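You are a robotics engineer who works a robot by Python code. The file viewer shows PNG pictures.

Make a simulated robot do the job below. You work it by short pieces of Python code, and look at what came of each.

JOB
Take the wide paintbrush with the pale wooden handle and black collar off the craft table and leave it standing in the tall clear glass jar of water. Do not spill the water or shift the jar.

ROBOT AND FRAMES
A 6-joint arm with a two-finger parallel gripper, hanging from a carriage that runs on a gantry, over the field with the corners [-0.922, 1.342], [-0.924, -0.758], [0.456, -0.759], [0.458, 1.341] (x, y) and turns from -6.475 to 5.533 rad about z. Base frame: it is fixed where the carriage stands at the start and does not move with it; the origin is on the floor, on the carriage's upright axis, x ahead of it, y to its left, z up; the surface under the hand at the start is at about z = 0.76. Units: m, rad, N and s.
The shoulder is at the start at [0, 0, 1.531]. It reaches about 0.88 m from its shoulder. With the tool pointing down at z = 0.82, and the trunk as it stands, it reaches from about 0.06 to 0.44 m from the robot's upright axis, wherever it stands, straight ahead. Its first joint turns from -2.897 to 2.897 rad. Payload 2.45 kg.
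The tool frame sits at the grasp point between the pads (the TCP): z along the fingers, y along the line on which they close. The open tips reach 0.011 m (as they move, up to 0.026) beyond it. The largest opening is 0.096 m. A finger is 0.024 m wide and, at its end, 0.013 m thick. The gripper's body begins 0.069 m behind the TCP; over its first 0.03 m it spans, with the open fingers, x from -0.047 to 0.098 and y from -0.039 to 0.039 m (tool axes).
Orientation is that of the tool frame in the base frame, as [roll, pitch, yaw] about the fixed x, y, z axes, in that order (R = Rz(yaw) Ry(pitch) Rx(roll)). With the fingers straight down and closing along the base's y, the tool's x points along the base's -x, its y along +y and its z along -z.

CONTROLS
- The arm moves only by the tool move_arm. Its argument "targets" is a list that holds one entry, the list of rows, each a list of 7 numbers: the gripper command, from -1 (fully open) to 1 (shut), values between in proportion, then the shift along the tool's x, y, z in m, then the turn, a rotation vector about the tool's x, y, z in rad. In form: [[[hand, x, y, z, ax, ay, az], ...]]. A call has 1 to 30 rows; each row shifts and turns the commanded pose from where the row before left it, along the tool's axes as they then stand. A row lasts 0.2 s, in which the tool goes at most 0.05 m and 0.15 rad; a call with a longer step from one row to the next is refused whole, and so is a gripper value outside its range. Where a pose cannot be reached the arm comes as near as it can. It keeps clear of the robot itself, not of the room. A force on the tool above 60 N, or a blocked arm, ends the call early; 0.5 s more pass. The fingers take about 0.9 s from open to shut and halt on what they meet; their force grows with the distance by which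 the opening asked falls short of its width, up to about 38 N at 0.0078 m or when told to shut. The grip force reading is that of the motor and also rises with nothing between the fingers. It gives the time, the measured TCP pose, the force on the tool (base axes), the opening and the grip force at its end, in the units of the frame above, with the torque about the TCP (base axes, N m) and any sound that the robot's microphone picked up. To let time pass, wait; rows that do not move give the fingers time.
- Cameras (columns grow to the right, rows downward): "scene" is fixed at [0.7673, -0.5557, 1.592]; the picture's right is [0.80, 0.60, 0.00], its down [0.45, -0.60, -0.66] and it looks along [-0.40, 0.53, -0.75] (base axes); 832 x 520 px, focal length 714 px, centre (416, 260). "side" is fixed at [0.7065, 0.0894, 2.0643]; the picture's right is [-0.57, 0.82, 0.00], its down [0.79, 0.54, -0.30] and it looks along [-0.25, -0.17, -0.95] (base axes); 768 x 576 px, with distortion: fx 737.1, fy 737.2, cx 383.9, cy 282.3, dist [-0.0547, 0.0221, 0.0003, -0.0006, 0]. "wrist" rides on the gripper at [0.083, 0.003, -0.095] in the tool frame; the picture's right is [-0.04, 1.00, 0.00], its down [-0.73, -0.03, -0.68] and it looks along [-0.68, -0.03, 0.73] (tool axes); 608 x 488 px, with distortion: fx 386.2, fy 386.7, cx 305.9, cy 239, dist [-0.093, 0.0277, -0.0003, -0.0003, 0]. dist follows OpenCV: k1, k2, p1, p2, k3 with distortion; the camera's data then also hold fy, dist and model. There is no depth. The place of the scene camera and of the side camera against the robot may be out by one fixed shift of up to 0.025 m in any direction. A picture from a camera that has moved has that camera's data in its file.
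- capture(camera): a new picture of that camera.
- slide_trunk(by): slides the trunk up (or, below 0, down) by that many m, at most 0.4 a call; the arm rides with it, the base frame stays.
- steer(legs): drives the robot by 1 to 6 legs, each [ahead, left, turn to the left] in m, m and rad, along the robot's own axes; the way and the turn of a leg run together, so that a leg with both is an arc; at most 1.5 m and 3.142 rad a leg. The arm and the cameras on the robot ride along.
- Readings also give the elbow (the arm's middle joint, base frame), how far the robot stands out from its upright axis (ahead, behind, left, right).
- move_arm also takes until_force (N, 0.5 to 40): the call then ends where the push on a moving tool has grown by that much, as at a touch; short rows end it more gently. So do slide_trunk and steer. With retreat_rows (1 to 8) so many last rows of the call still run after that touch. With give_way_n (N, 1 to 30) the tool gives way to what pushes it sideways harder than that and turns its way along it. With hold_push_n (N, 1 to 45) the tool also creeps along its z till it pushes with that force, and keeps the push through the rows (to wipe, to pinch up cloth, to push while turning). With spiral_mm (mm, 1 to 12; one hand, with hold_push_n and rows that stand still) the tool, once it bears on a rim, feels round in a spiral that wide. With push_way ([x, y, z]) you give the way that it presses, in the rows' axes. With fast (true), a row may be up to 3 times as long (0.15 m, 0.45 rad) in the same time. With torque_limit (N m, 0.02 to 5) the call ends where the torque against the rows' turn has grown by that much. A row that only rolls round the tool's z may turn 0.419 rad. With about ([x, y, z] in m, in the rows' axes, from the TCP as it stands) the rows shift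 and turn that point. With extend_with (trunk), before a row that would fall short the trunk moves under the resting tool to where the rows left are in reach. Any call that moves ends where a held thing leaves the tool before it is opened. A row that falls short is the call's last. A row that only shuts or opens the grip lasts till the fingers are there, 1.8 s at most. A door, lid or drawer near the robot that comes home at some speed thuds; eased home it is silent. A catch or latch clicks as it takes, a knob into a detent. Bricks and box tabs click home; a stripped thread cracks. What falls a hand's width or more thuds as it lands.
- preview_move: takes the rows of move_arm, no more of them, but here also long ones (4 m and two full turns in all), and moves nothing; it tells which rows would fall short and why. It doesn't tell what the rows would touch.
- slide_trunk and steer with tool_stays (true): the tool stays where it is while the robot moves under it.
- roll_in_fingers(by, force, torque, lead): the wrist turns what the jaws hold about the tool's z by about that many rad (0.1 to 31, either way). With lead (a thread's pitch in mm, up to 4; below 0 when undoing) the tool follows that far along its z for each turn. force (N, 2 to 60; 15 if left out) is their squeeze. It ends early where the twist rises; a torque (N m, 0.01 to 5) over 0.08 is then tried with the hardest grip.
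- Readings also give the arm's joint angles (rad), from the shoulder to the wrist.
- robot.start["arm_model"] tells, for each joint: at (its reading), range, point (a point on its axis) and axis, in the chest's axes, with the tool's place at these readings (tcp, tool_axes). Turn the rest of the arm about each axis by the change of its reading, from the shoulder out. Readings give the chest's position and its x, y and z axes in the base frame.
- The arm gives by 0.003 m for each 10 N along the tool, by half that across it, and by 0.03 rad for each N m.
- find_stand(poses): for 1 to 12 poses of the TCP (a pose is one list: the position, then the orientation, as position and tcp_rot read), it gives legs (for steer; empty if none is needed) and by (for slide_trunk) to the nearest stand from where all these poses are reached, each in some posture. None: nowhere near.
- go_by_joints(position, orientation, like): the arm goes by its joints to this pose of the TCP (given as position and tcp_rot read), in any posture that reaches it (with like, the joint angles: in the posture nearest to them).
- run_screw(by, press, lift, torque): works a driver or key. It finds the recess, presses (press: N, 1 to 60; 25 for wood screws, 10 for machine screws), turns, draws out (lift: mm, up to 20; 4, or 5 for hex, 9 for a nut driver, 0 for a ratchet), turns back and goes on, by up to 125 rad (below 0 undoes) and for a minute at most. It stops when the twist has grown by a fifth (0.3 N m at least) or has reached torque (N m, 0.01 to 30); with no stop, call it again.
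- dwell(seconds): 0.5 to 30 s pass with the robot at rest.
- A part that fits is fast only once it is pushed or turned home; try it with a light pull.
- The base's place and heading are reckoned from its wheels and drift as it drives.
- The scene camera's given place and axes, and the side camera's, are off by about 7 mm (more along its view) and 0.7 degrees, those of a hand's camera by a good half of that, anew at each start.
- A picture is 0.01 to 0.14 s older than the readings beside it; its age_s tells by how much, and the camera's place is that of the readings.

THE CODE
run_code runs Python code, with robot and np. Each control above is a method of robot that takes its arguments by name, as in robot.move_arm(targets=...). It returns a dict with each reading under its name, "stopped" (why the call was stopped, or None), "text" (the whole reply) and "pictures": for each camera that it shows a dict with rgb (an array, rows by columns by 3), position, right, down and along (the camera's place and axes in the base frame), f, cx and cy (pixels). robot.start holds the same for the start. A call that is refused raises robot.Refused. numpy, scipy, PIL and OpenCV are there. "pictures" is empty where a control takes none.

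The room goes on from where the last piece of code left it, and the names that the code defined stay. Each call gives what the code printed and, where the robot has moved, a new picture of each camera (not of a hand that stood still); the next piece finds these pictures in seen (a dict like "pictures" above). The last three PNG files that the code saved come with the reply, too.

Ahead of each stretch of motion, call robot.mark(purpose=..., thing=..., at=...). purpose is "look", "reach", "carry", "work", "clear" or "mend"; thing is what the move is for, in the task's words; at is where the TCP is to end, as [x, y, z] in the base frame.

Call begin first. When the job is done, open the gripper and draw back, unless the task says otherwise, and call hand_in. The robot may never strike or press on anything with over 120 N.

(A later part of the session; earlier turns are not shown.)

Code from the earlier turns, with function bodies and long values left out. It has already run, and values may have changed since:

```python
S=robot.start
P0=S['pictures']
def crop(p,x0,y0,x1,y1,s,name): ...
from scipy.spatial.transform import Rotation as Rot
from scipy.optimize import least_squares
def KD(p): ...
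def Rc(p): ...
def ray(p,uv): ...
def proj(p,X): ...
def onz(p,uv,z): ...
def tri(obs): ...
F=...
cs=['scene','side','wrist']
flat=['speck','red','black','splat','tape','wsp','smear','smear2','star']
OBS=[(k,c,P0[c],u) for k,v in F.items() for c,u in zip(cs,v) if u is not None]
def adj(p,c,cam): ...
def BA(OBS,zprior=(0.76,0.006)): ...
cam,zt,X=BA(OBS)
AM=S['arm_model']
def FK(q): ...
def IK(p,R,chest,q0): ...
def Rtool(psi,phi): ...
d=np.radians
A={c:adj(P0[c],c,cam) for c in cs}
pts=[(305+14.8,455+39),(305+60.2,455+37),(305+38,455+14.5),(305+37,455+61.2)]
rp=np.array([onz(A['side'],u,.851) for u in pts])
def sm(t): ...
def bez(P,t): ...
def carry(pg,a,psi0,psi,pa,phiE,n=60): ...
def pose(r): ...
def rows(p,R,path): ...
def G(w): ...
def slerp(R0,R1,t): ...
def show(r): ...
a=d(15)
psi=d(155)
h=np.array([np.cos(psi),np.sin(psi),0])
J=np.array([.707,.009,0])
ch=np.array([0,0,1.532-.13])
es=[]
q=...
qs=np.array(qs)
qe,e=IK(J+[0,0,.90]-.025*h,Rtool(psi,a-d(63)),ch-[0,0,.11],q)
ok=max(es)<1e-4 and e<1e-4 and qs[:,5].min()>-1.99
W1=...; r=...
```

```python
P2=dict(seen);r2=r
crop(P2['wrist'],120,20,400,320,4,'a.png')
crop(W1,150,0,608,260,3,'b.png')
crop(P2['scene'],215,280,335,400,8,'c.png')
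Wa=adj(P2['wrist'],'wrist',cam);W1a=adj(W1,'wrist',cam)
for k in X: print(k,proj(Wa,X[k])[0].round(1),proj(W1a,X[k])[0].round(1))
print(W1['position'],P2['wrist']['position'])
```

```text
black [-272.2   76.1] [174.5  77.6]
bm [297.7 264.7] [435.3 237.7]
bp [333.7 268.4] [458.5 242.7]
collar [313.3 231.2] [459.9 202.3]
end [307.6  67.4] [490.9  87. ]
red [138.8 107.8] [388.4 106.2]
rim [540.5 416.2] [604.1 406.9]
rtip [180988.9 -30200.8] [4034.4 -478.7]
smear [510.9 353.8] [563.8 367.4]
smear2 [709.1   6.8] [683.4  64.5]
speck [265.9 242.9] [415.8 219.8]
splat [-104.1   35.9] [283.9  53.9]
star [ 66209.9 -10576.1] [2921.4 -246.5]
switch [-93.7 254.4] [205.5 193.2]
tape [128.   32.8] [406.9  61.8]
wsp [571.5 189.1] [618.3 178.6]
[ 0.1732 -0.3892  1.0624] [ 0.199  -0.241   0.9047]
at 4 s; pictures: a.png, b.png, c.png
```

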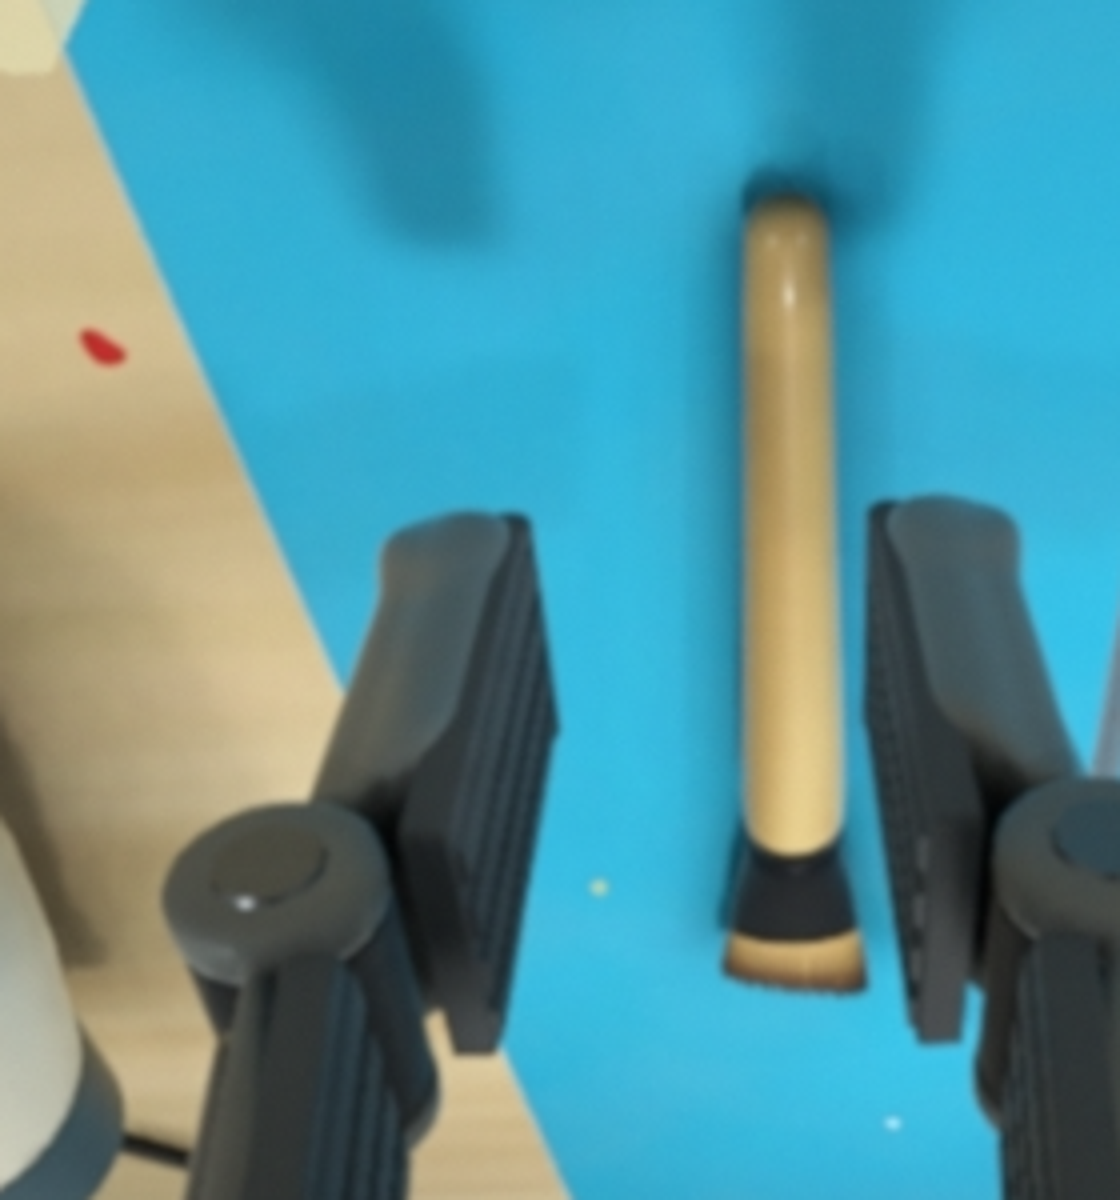

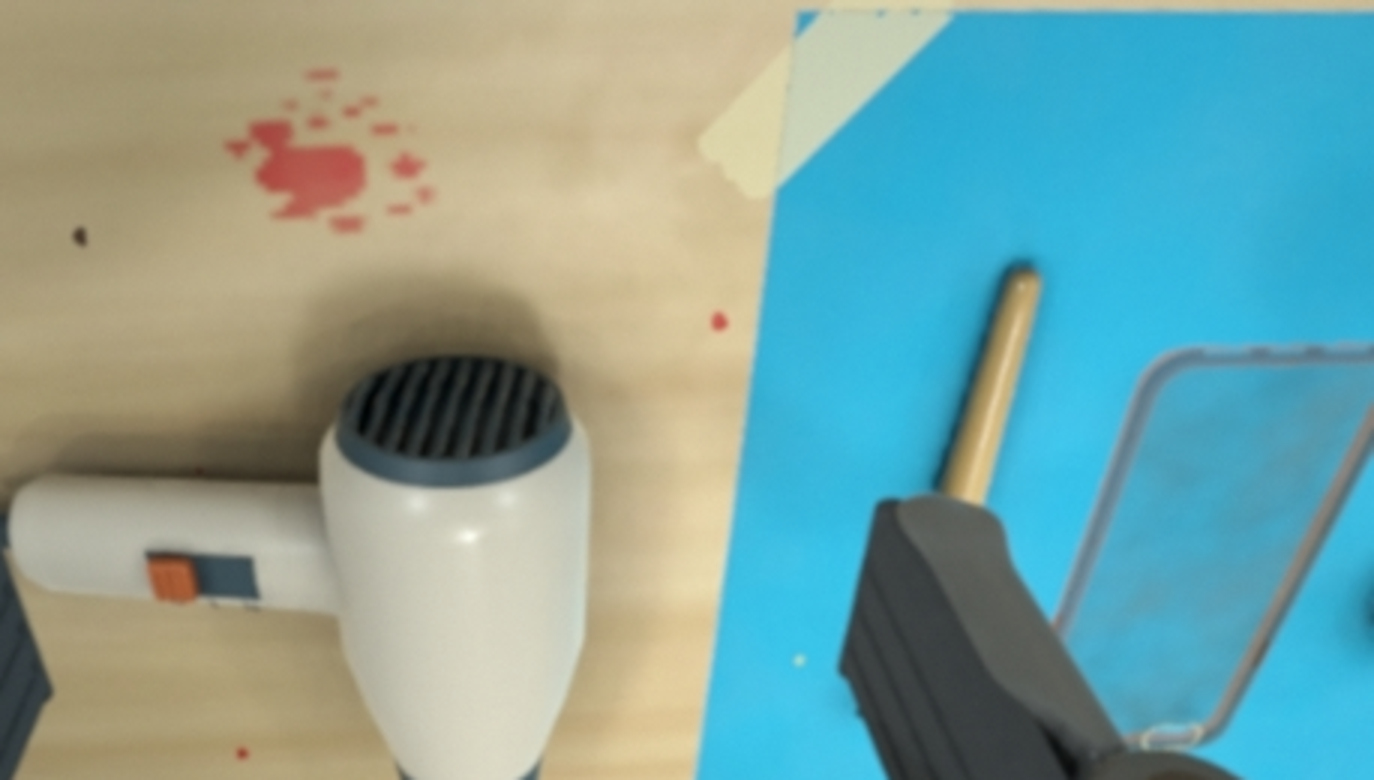

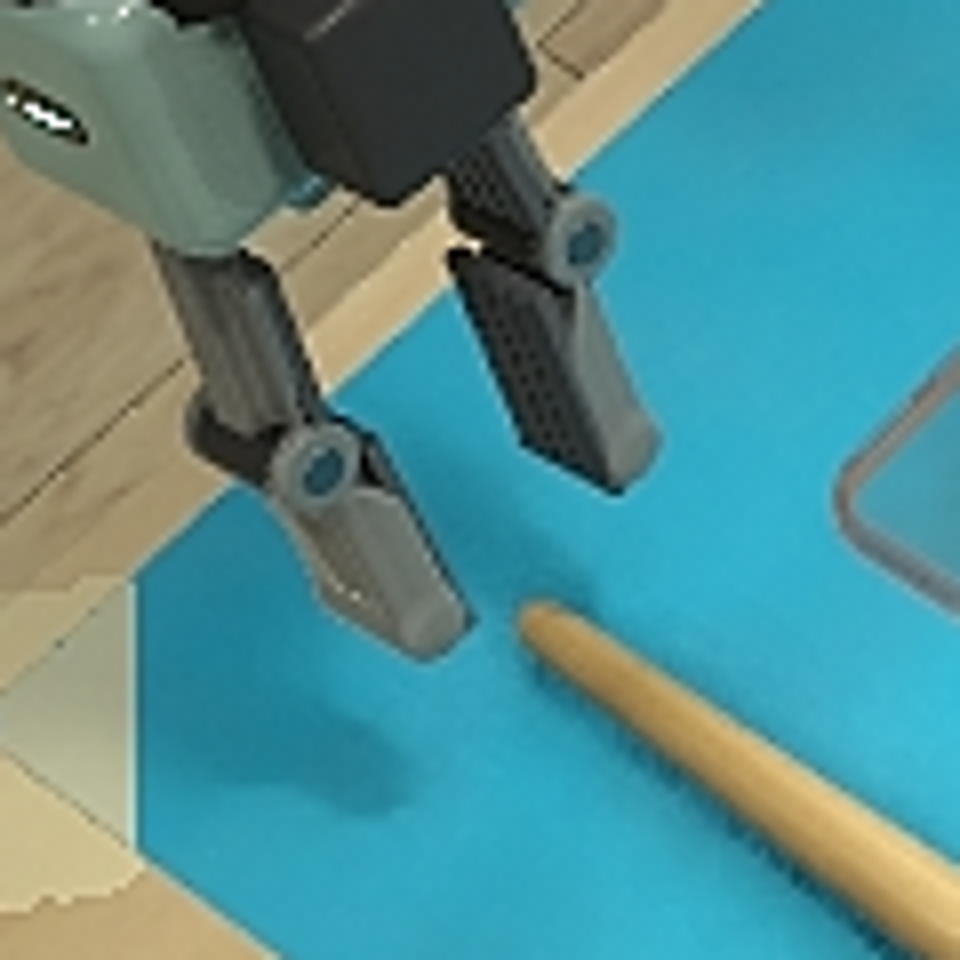

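```python
w2=P2['wrist']
def c2(u,v): return (120+u/4,20+v/4)
def c1(u,v): return (150+u/3,v/3)
OBS2=OBS+[('red','wrist',w2,c2(103,347)),('speck','wrist',w2,c2(599,887)),('end','wrist',w2,c2(786,200)),('bm','wrist',w2,c2(723,973)),('bp','wrist',w2,c2(868,990)),
 ('tape','wrist',w2,c2(66,47)),('wsp','wrist',w2,(575,188.5)),('sp2','wrist',w2,c2(893,1123)),('sp2','scene',P0['scene'],(440.7,454.4)),('sp2','side',P0['side'],(288.7,341.2)),
 ('red','wrist',W1,c1(719,321)),('black','wrist',W1,c1(80,237)),('splat','wrist',W1,c1(407,165)),('tape','wrist',W1,c1(777,189)),('speck','wrist',W1,c1(799,660)),('end','wrist',W1,c1(1025,268)),('switch','wrist',W1,c1(173,579))]
flat.append('sp2')
p2,R2=pose(r2)
TO=[((1,-1),'wrist',w2,c2(528,516),p2,R2,.0294),((-1,-1),'wrist',w2,c2(559,728),p2,R2,.0294),((1,1),'wrist',w2,c2(869,505),p2,R2,.0294),((-1,1),'wrist',w2,c2(864,722),p2,R2,.0294),
((1,1),'scene',P2['scene'],(280,335.6),p2,R2,.0294),((-1,1),'scene',P2['scene'],(292.5,341.6),p2,R2,.0294),((-1,-1),'scene',P2['scene'],(274.6,357.5),p2,R2,.0294)]
def BA2(OBS,TO,verbose=True):
    names=sorted({o[0] for o in OBS})
    X0=np.array([tri([(o[2],o[3]) for o in OBS if o[0]==n])[0] for n in names])
    def un(x): return {'scene':x[:6],'side':x[6:12],'wrist':x[12:18],'sh':x[18:21]},x[21],x[22:25],dict(zip(names,x[25:].reshape(-1,3)))
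    def tres(cam,fg): return [proj(adj(p,c,cam),pt+Rt@np.array([s[0]*fg[0],s[1]*(op/2+fg[1]),fg[2]]))[0]-u for s,c,p,u,pt,Rt,op in TO]
    def res(x):
        cam,zt,fg,X=un(x);r=[]
        for k,c,p,u in OBS: r+=list((proj(adj(p,c,cam),X[k])[0]-u)/0.6)
        r+=list(np.ravel(tres(cam,fg))/.9)+list((fg-[.011,0,.025])/[.0015,.001,.0015])
        for c,s in(('scene',1),('side',1),('wrist',.55)):
            r+=list(cam[c][:3]/(np.array([.004,.004,.007])*s))+list(cam[c][3:]/(.008*s))
        r+=list(cam['sh']/.013)+[(zt-.76)/.006]
        r+=[(X[k][2]-zt)/.0007 for k in flat if k in X]
        return np.array(r)
    s=least_squares(res,np.r_[np.zeros(21),.76,.011,0,.025,X0.ravel()],loss='soft_l1',f_scale=2,x_scale=.01)
    sd=np.sqrt(np.diag(np.linalg.inv(s.jac.T@s.jac)))
    cam,zt,fg,X=un(s.x)
    print('cost',s.cost,'zt',zt,sd[21],'fg',fg,cam,np.round(tres(cam,fg),1).tolist())
    for i,n in enumerate(names): print(n,X[n],sd[25+3*i:28+3*i],[round(float(np.linalg.norm(proj(adj(p,c,cam),X[k])[0]-u)),1) for k,c,p,u in OBS if k==n])
    return cam,zt,fg,X
cam,zt,fg,X=BA2(OBS2,TO)
Wa=adj(w2,'wrist',cam)
for v,l,rr in[(250,744,831),(400,744,835),(600,744,841),(780,745,845)]:
    zz=zt+.005+(v-250)/530*.003
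    L,Rr=onz(Wa,c2(l,v),zz),onz(Wa,c2(rr,v),zz);print((L+Rr)/2,'dia',np.linalg.norm(L-Rr),'tool',R2.T@((L+Rr)/2-p2))
```

```text
cost 20.70531516196986 zt 0.7584630067028375 0.0012844386345814078 fg [0.0119 0.0004 0.0264] {'scene': array([0.0011, 0.0026, 0.0031, 0.0073, 0.0033, 0.0008]), 'side': array([ 0.0007, -0.0015, -0.003 , -0.0021, -0.0041,  0.004 ]), 'wrist': array([ 0.002 ,  0.0028,  0.0013,  0.0041, -0.0123, -0.0008]), 'sh': array([ 0.0022, -0.0037, -0.0116])} [[0.2, 0.1], [-0.1, 0.5], [0.2, 0.0], [0.1, -0.3], [-0.3, 0.1], [-0.9, 0.5], [-0.1, -0.0]]
black [ 0.284  -0.4909  0.7583] [0.0008 0.0006 0.0014] [0.2, 0.2, 0.5, 0.5]
bm [ 0.4559 -0.2564  0.7678] [0.0009 0.0005 0.0013] [0.5, 0.6, 0.7, 0.3]
bp [ 0.4644 -0.2294  0.7681] [0.0009 0.0005 0.0013] [0.1, 0.3, 0.3, 0.0]
collar [ 0.4072 -0.2422  0.7709] [0.0008 0.0007 0.0017] [0.5, 1.2, 0.4]
end [ 0.2982 -0.2388  0.763 ] [0.0007 0.0003 0.0014] [0.1, 0.3, 1.4, 0.5, 0.5]
red [ 0.3142 -0.3196  0.7583] [0.0006 0.0004 0.0013] [0.0, 0.1, 0.1, 0.2, 0.2]
rim [0.712  0.0173 0.852 ] [0.0016 0.0016 0.0024] [0.1, 0.1]
rtip [0.2695 0.4537 0.7626] [0.0027 0.0028 0.0032] [0.3, 0.3]
smear [0.7696 0.0284 0.7587] [0.0017 0.0016 0.0014] [0.4, 0.4]
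smear2 [ 0.2811 -0.082   0.7583] [0.001  0.0008 0.0014] [0.1, 0.3, 0.2]
sp2 [ 0.5532 -0.222   0.7583] [0.0011 0.0007 0.0013] [0.1, 0.2, 0.3]
speck [ 0.4386 -0.2779  0.7584] [0.0008 0.0005 0.0013] [0.2, 0.1, 0.2, 0.1, 0.1]
splat [ 0.2698 -0.4032  0.7588] [0.0007 0.0005 0.0014] [0.3, 0.3, 0.3, 0.2]
star [0.2858 0.4274 0.7585] [0.0024 0.0023 0.0015] [0.3, 0.2]
switch [ 0.366  -0.4744  0.8004] [0.0008 0.0006 0.0016] [0.2, 0.5, 0.5, 0.4]
tape [ 0.2782 -0.3087  0.7584] [0.0006 0.0004 0.0013] [0.3, 0.4, 0.1, 0.2, 0.7]
wsp [ 0.3914 -0.0795  0.7586] [0.001  0.0007 0.0013] [0.6, 0.3, 0.2]
[ 0.3041 -0.2387  0.7635] dia 0.009296083252782776 tool [0.0187 0.0092 0.0692]
[ 0.3239 -0.2392  0.7643] dia 0.010634924087929314 tool [-0.0006  0.0093  0.0735]
[ 0.357  -0.2401  0.7654] dia 0.013007349274798043 tool [-0.033   0.0095  0.0809]
[ 0.3969 -0.2411  0.7665] dia 0.015534443429272033 tool [-0.0718  0.0097  0.0902]
at 4 s; pictures: none, as the robot has not moved
```

```python
a=d(8);psi0=np.arctan2(-.2411+.2387,.3969-.3041)
Rg=Rtool(psi0,a)
zg=zt+.0262*np.cos(a)+.012*np.sin(a)+.0006
hc=np.array([.328,-.2393,.7644])
pg=hc-Rg[:,2]*(zg-hc[2])/np.cos(a);print(pg)
robot.mark(purpose='reach',thing='wide paintbrush',at=pg.tolist())
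p,R=pose(r);path=[]
for s in [.12,.25,.38,.5,.61,.71,.8,.87,.92,.96,.985,1]:
    path.append((bez([p,pg-.028*Rg[:,2],pg-.015*Rg[:,2],pg],s),slerp(R,Rg,min(1,s/.7)),G(.03)))
r=robot.move_arm(targets=[rows(p,R,path)],until_force=4);show(r)
crop(r['pictures']['wrist'],200,60,400,300,4,'a.png')
crop(r['pictures']['scene'],240,300,360,420,8,'b.png')
```

```text
[ 0.3249 -0.2392  0.7867]
{'stopped': None, 'time_s': 7.5, 'position': [0.3246, -0.2385, 0.7879], 'tcp_rot': [3.141, 0.143, 3.11], 'ft_force': [-0.2, 0.7, 3.3], 'ft_torque': [-0.01, 0.04, 0.01], 'opening': 0.0291, 'grip_force': 0.0, 'joint angles': [0.681, 0.108, 0.0, 1.433, 0.089, -1.426, -0.656]}
Traceback (most recent call last):
  File "code9", line 12, in <module>
    crop(r['pictures']['wrist'],200,60,400,300,4,'a.png')
         ~~~~~~~~~~~~~^^^^^^^^^
KeyError: 'wrist'
at 8 s; pictures: scene, wrist, side
```

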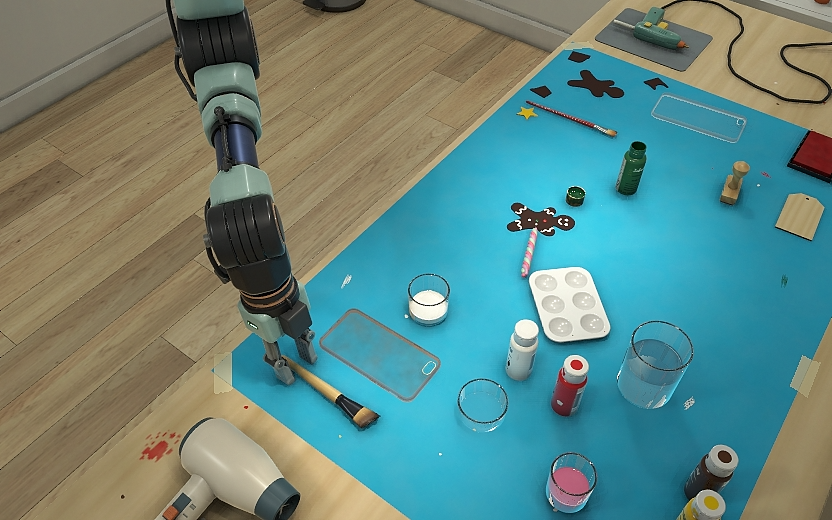

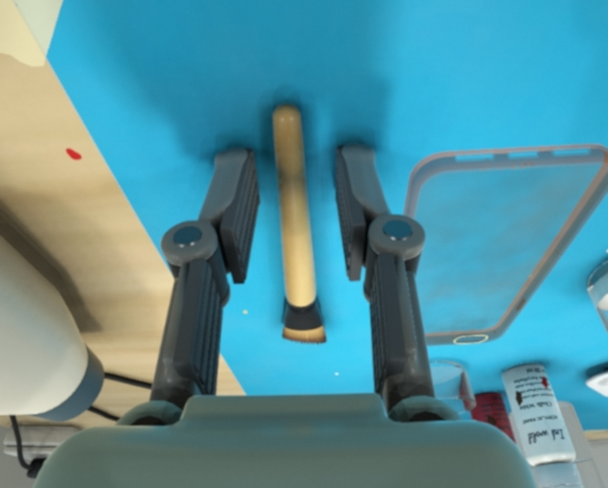

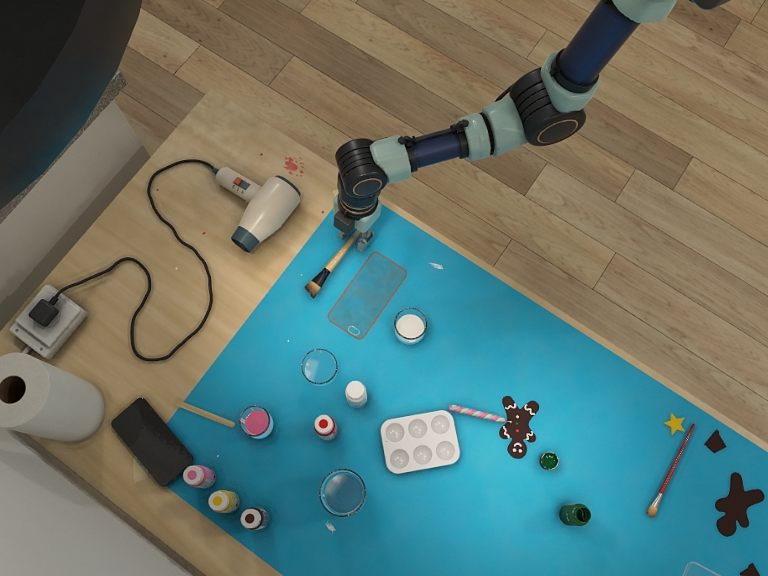

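```python
P3=dict(seen);r3=r
robot.mark(purpose='reach',thing='wide paintbrush',at=[.3246,-.2385,.788])
r=robot.move_arm(targets=[[[G(.016),0,0,-.0013,0,0,0],[G(.005),0,0,0,0,0,0]]]);show(r)
w=robot.capture(camera='wrist')['pictures']['wrist']
crop(w,200,60,400,360,3,'a.png')
crop(robot.capture(camera='scene')['pictures']['scene'],250,320,390,440,7,'b.png')
```

```text
{'stopped': None, 'time_s': 8.8, 'position': [0.3246, -0.2385, 0.7879], 'tcp_rot': [-3.14, 0.143, 3.11], 'ft_force': [0.6, -0.3, 0.7], 'ft_torque': [-0.03, 0.01, -0.02], 'opening': 0.0119, 'grip_force': 22.4, 'joint angles': [0.681, 0.108, 0.0, 1.433, 0.087, -1.428, -0.656]}
at 9 s; pictures: scene, wrist, side, a.png, b.png
```

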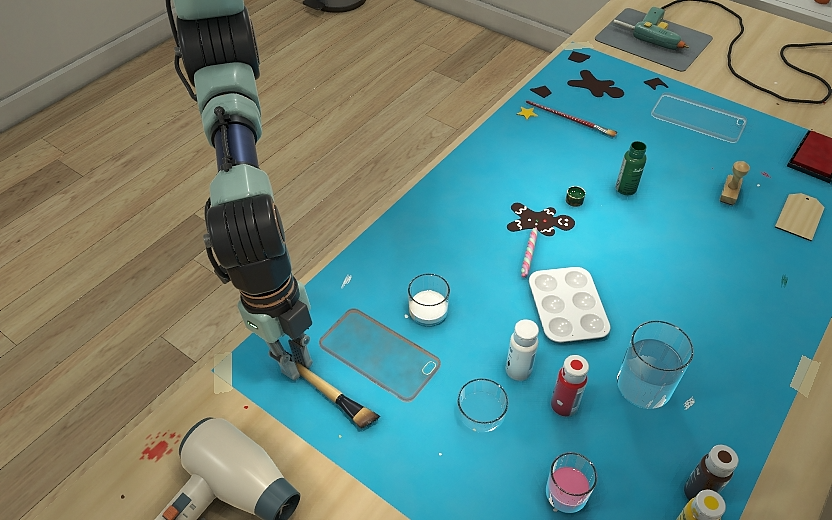

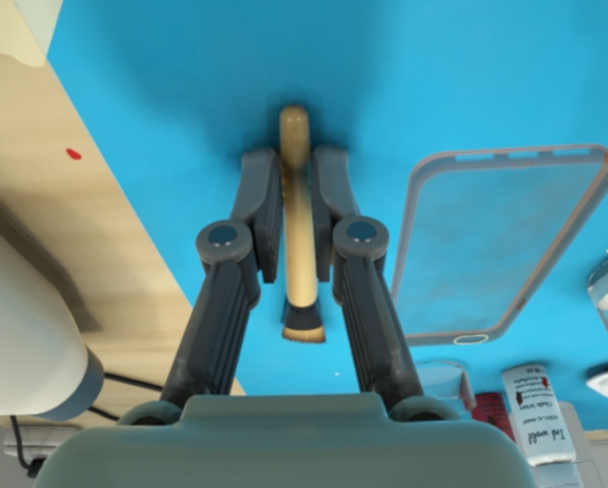

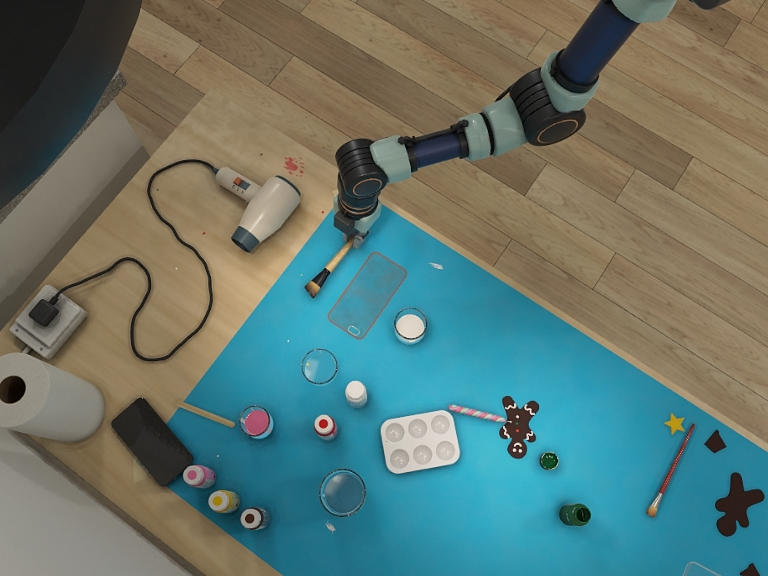

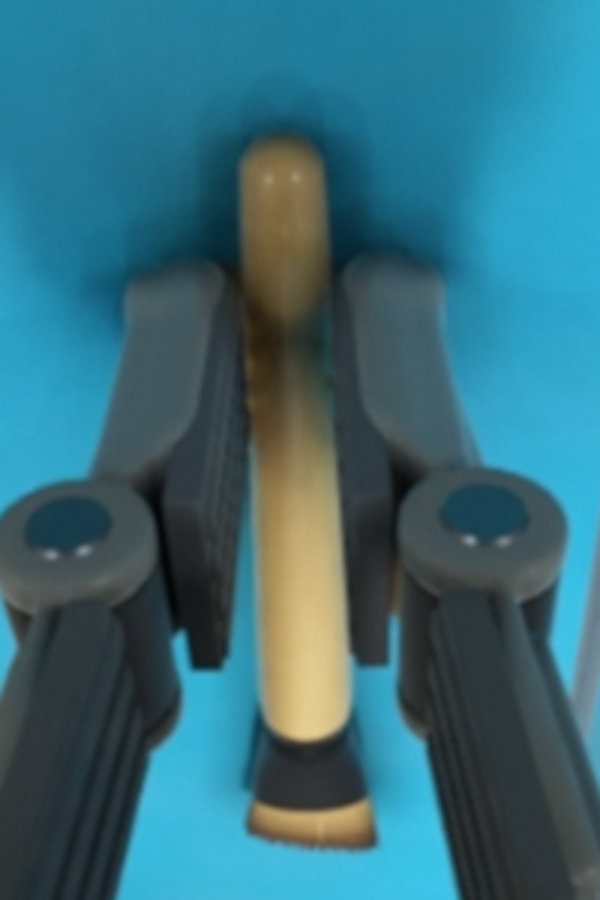

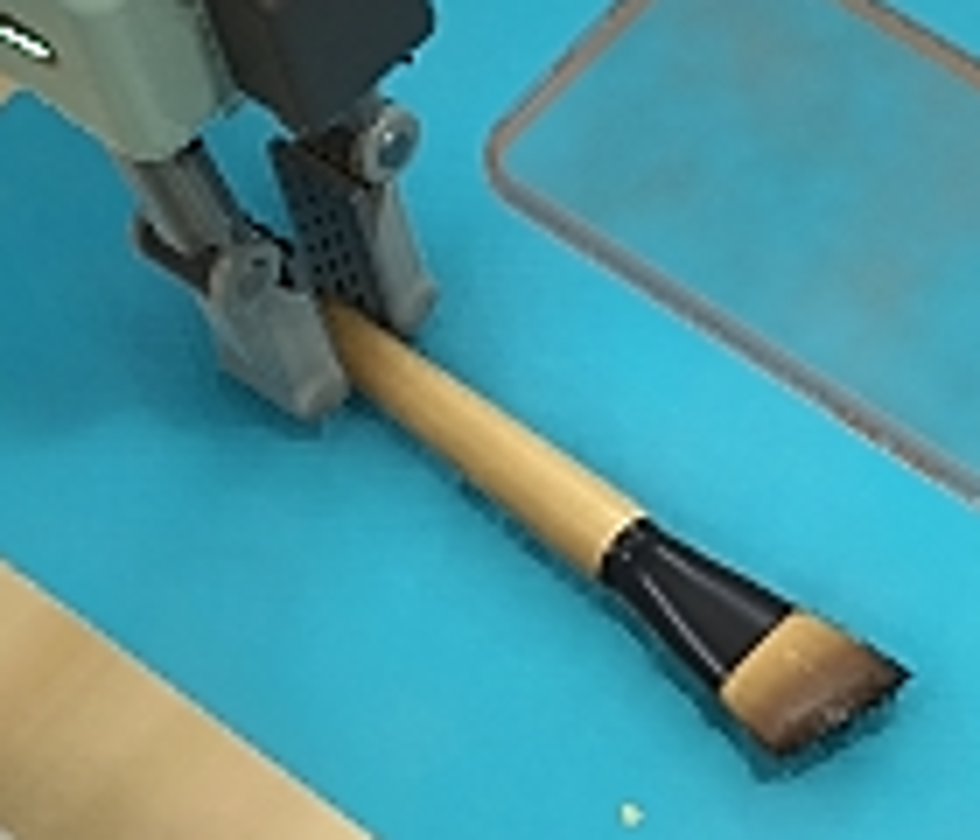

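```python
P4=dict(seen);pG,RG=pose(r)
tipT=RG.T@((X['bp']+X['bm'])/2+[0,0,.001]-pG);bpT=RG.T@(X['bp']+[0,0,.001]-pG);bmT=RG.T@(X['bm']+[0,0,.001]-pG);endT=RG.T@(X['end']+[0,.0015,.0015]-pG)
print(tipT,bpT,bmT,endT)
g=G(.005);pl=pG+[.008,.006,.07]
robot.mark(purpose='carry',thing='wide paintbrush',at=pl.tolist())
path=[(bez([pG,pG+[0,0,.035],pl],s),RG,g) for s in(.12,.38,.72,1)]
r=robot.move_arm(targets=[rows(pG,RG,path)]);show(r)
w=robot.capture(camera='wrist')['pictures']['wrist']
crop(w,200,60,400,360,3,'a.png')
```

```text
[-0.1316 -0.0001  0.0381] [-0.1354  0.0136  0.0385] [-0.1278 -0.0137  0.0377] [0.0295 0.0004 0.0194]
{'stopped': None, 'time_s': 10.1, 'position': [0.3329, -0.2323, 0.8575], 'tcp_rot': [-3.14, 0.143, 3.11], 'ft_force': [-0.7, -0.2, 0.1], 'ft_torque': [-0.01, 0.06, -0.02], 'opening': 0.0119, 'grip_force': 22.2, 'joint angles': [0.654, 0.11, 0.0, 1.66, 0.084, -1.653, -0.611]}
at 10 s; pictures: scene, wrist, side, a.png
```

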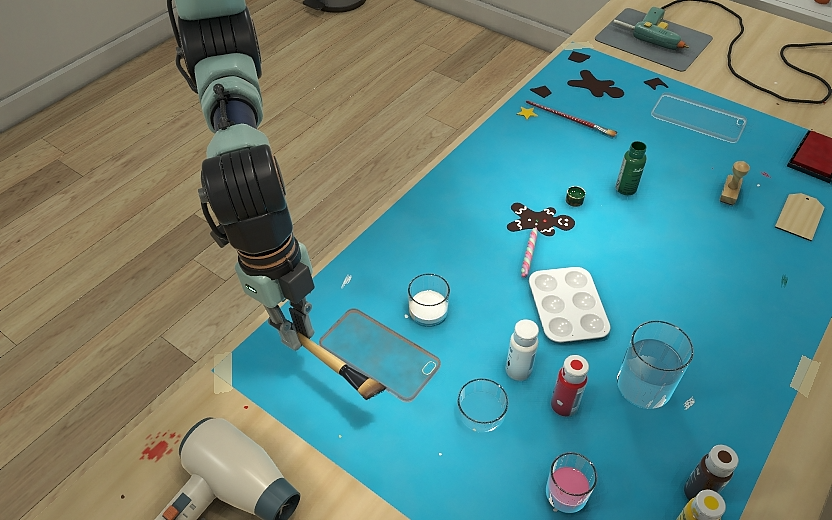

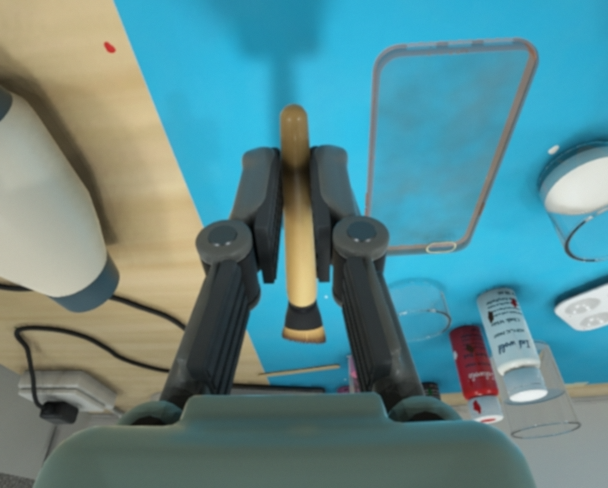

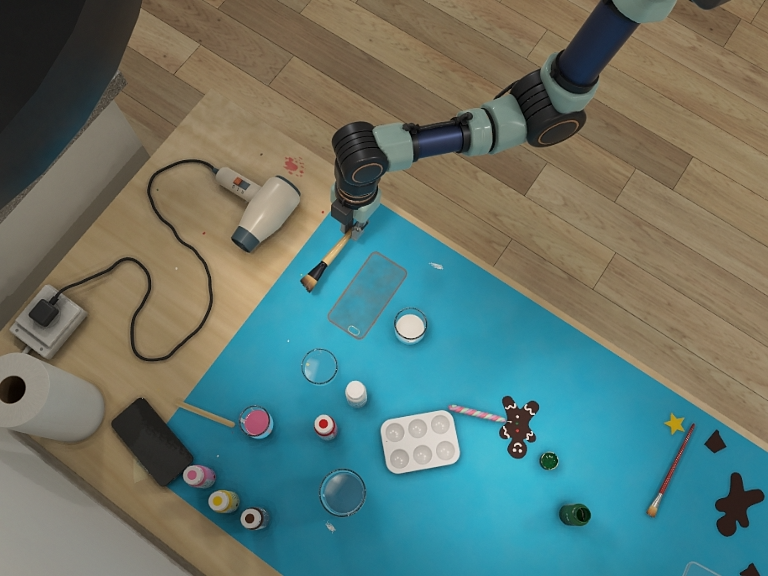

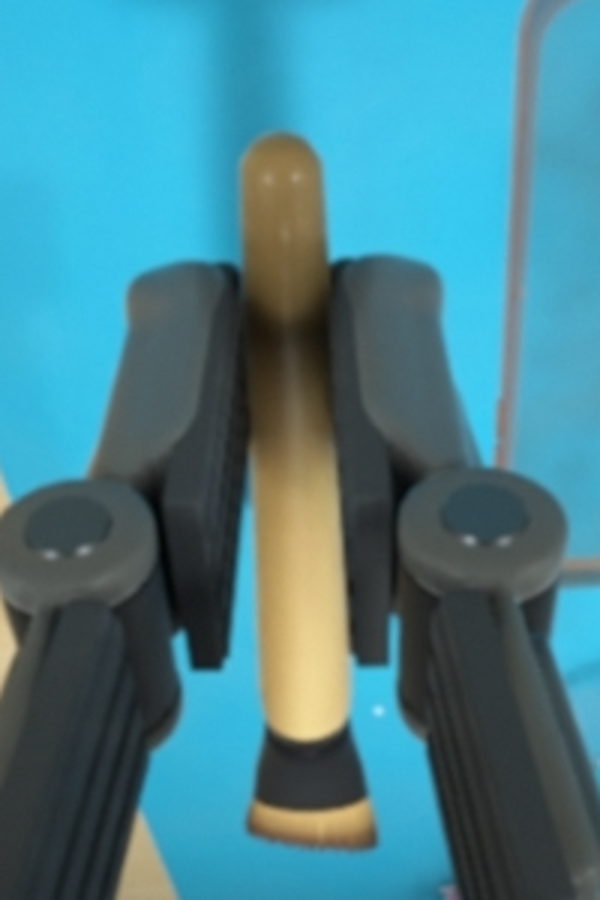

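```python
P5=dict(seen)
ab=np.arctan2(tipT[2]-endT[2],endT[0]-tipT[0]);print(np.degrees(ab))
J=np.array([.712,.0173,0]);psi=d(155);h=np.array([np.cos(psi),np.sin(psi),0])
def jarpose(off,z,lean):
    R=Rtool(psi,ab-np.pi/2+d(lean));return J+off*h+[0,0,z]-R@tipT,R
pa,Ra=jarpose(.010,.888,16);print(pa)
p,R=pose(r);ch=np.array(r['chest position']);print(ch)
phiE=ab-np.pi/2+d(16);phi0=.143;psi0=3.11-np.pi
def cpath(n):
    out=[]
    for i in range(1,n+1):
        t=i/n;s=.6*t+.4*sm(t)
        pp=bez([p,p+[.06,.04,.09],pa+[-.13,-.07,.0],pa],s)
        u=np.clip((s-.2)/.8,0,1)
        out.append((pp,Rtool(psi0+(psi-psi0)*(1-(1-s)**1.25),phi0+(phiE-phi0)*(.4*u+.6*sm(u))),g))
    return out
path=cpath(27);rw=np.array(rows(p,R,path))
print(np.linalg.norm(rw[:,1:4],axis=1).max(),np.linalg.norm(rw[:,4:],axis=1).max())
q=np.array(r['joint angles'])
for pp,RR,_ in path:
    q,e=IK(pp,RR,ch,q);print(pp.round(3),'tip',(pp+RR@tipT).round(3),q.round(2),round(e,4))
for off,z,l in[(.010,.788,16),(.022,.765,27)]:
    pe,Re=jarpose(off,z,l);print(pe,IK(pe,Re,ch-[0,0,.1],q))
print(robot.preview_move(targets=[rw.tolist()])['text'])
```

```text
6.607923988052928
[0.7169 0.0149 1.0241]
[0.0011 0.0002 1.4009]
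0.024620397715082943 0.1569053651077777
[ 0.337 -0.229  0.864] tip [ 0.473 -0.223  0.845] [ 0.65  0.12  0.    1.67  0.09 -1.68 -0.68] 0.0
[ 0.343 -0.225  0.871] tip [ 0.477 -0.207  0.852] [ 0.64  0.13  0.    1.68  0.1  -1.7  -0.76] 0.0
[ 0.35  -0.221  0.879] tip [ 0.482 -0.189  0.86 ] [ 0.62  0.15  0.    1.68  0.11 -1.73 -0.84] 0.0
[ 0.358 -0.215  0.887] tip [ 0.486 -0.169  0.868] [ 0.61  0.17  0.    1.68  0.12 -1.76 -0.93] 0.0
[ 0.367 -0.209  0.896] tip [ 0.489 -0.148  0.877] [ 0.58  0.19  0.    1.68  0.13 -1.8  -1.01] 0.0
[ 0.378 -0.201  0.905] tip [ 0.492 -0.127  0.886] [ 0.56  0.22  0.    1.67  0.13 -1.83 -1.1 ] 0.0
[ 0.391 -0.193  0.915] tip [ 0.494 -0.105  0.894] [ 0.52  0.26  0.    1.65  0.12 -1.86 -1.19] 0.0
[ 0.404 -0.184  0.924] tip [ 0.495 -0.084  0.898] [ 0.47  0.3   0.    1.62  0.09 -1.9  -1.27] 0.0
[ 0.419 -0.174  0.934] tip [ 0.495 -0.064  0.901] [ 0.41  0.35  0.    1.59  0.04 -1.93 -1.36] 0.0
[ 0.435 -0.163  0.944] tip [ 0.495 -0.046  0.902] [ 0.35  0.39  0.    1.56 -0.02 -1.95 -1.45] 0.0
[ 0.452 -0.151  0.953] tip [ 0.495 -0.031  0.903] [ 0.28  0.43  0.    1.52 -0.1  -1.96 -1.55] 0.0
[ 0.47  -0.139  0.962] tip [ 0.496 -0.019  0.902] [ 0.21  0.47  0.    1.48 -0.19 -1.94 -1.64] 0.0
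[ 0.489 -0.126  0.97 ] tip [ 0.499 -0.009  0.9  ] [ 0.14  0.5   0.    1.45 -0.28 -1.92 -1.73] 0.0
[ 0.508 -0.114  0.979] tip [ 0.503 -0.003  0.897] [ 0.07  0.52  0.    1.41 -0.37 -1.87 -1.81] 0.0
[ 0.528 -0.101  0.986] tip [0.51  0.    0.895] [ 0.01  0.54  0.    1.39 -0.45 -1.81 -1.89] 0.0
[ 0.548 -0.088  0.993] tip [0.521 0.002 0.893] [-0.04  0.55  0.    1.36 -0.53 -1.73 -1.96] 0.0
[ 0.567 -0.075  0.999] tip [0.534 0.002 0.891] [-0.09  0.55  0.    1.34 -0.6  -1.65 -2.01] 0.0
[ 0.586 -0.063  1.005] tip [0.55  0.001 0.889] [-0.12  0.55  0.    1.32 -0.66 -1.55 -2.06] 0.0
[ 0.605 -0.051  1.009] tip [0.568 0.001 0.888] [-0.15  0.54  0.    1.3  -0.7  -1.44 -2.09] 0.0
[ 0.623 -0.04   1.013] tip [0.587 0.001 0.888] [-0.17  0.54  0.    1.28 -0.75 -1.34 -2.12] 0.0
[ 0.64  -0.029  1.017] tip [0.607 0.002 0.888] [-0.18  0.54  0.    1.25 -0.78 -1.23 -2.14] 0.0
[ 0.656 -0.02   1.019] tip [0.627 0.004 0.888] [-0.19  0.54  0.    1.22 -0.81 -1.12 -2.15] 0.0
[ 0.671 -0.011  1.021] tip [0.645 0.007 0.888] [-0.19  0.55  0.    1.18 -0.83 -1.03 -2.15] 0.0
[ 0.684 -0.003  1.023] tip [0.663 0.01  0.888] [-0.19  0.56  0.    1.14 -0.85 -0.94 -2.15] 0.0
[0.697 0.004 1.024] tip [0.678 0.014 0.888] [-0.19  0.57  0.    1.1  -0.87 -0.86 -2.15] 0.0
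[0.707 0.01  1.024] tip [0.692 0.018 0.888] [-0.19  0.59  0.    1.05 -0.89 -0.8  -2.14] 0.0
[0.717 0.015 1.024] tip [0.703 0.022 0.888] [-0.19  0.62  0.    0.99 -0.92 -0.75 -2.11] 0.0
[0.7169 0.0149 0.9241] (array([-0.1885,  0.6175,  0.    ,  0.9938, -0.9161, -0.7489, -2.1091]), np.float64(3.707795258967478e-12))
[0.7293 0.0092 0.8957] (array([-0.1538,  0.7362,  0.    ,  0.8072, -0.7143, -0.7858, -2.2367]), np.float64(2.6529499265648337e-12))
every row is in reach
at 10 s; pictures: scene, wrist, side
```

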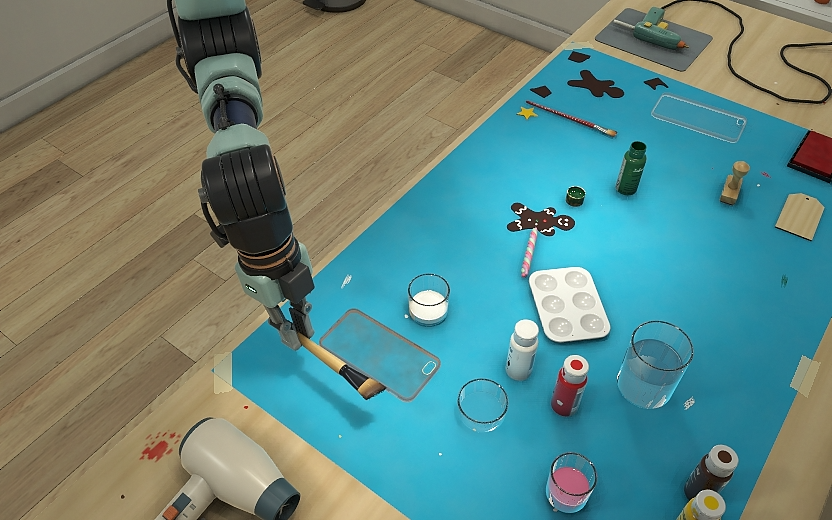

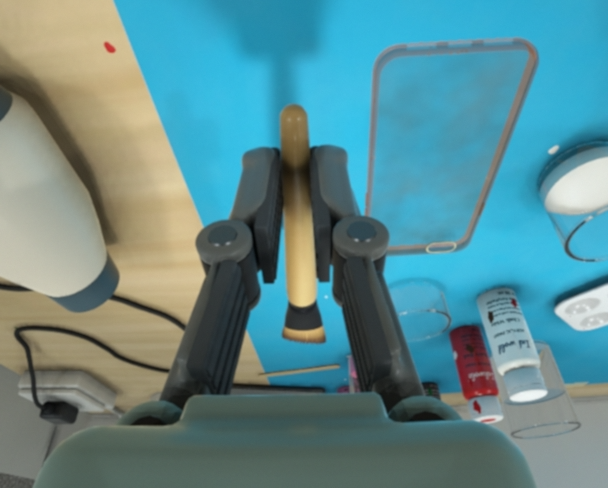

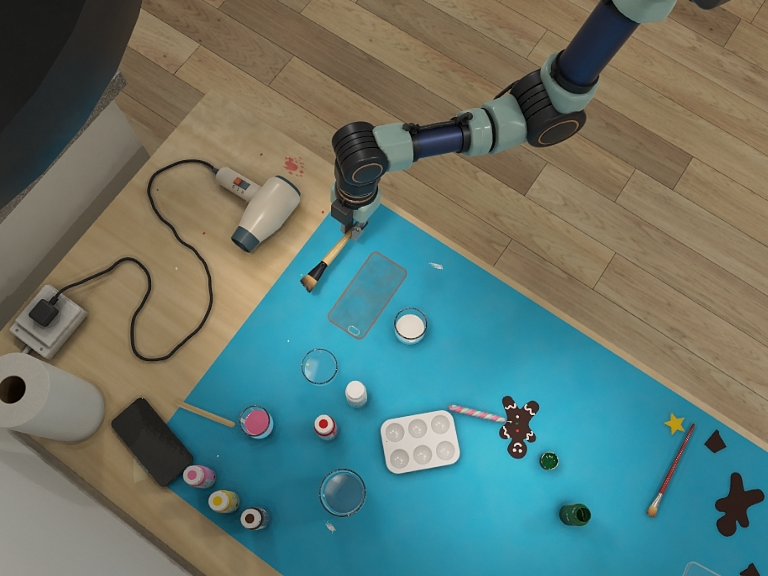

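```python
path=cpath(29);rw=rows(p,R,path);print(np.linalg.norm(np.array(rw)[:,4:],axis=1).max())
robot.mark(purpose='carry',thing='wide paintbrush',at=pa.tolist())
r=robot.move_arm(targets=[rw]);show(r)
P6={c:robot.capture(camera=c)['pictures'][c] for c in cs}
crop(P6['wrist'],200,220,420,420,5,'a.png')
crop(P6['scene'],580,200,760,420,5,'b.png')
crop(P6['side'],280,440,420,570,7,'c.png')
```

```text
0.1460988860568137
{'stopped': None, 'time_s': 16.5, 'position': [0.7164, 0.0175, 1.0237], 'tcp_rot': [-3.136, -1.176, -0.44], 'ft_force': [-0.4, 1.1, -1.0], 'ft_torque': [0.02, -0.01, 0.01], 'opening': 0.0119, 'grip_force': 22.2, 'joint angles': [-0.19, 0.62, 0.0, 0.993, -0.915, -0.749, -2.108]}
at 17 s; pictures: scene, wrist, side, a.png, b.png, c.png
```

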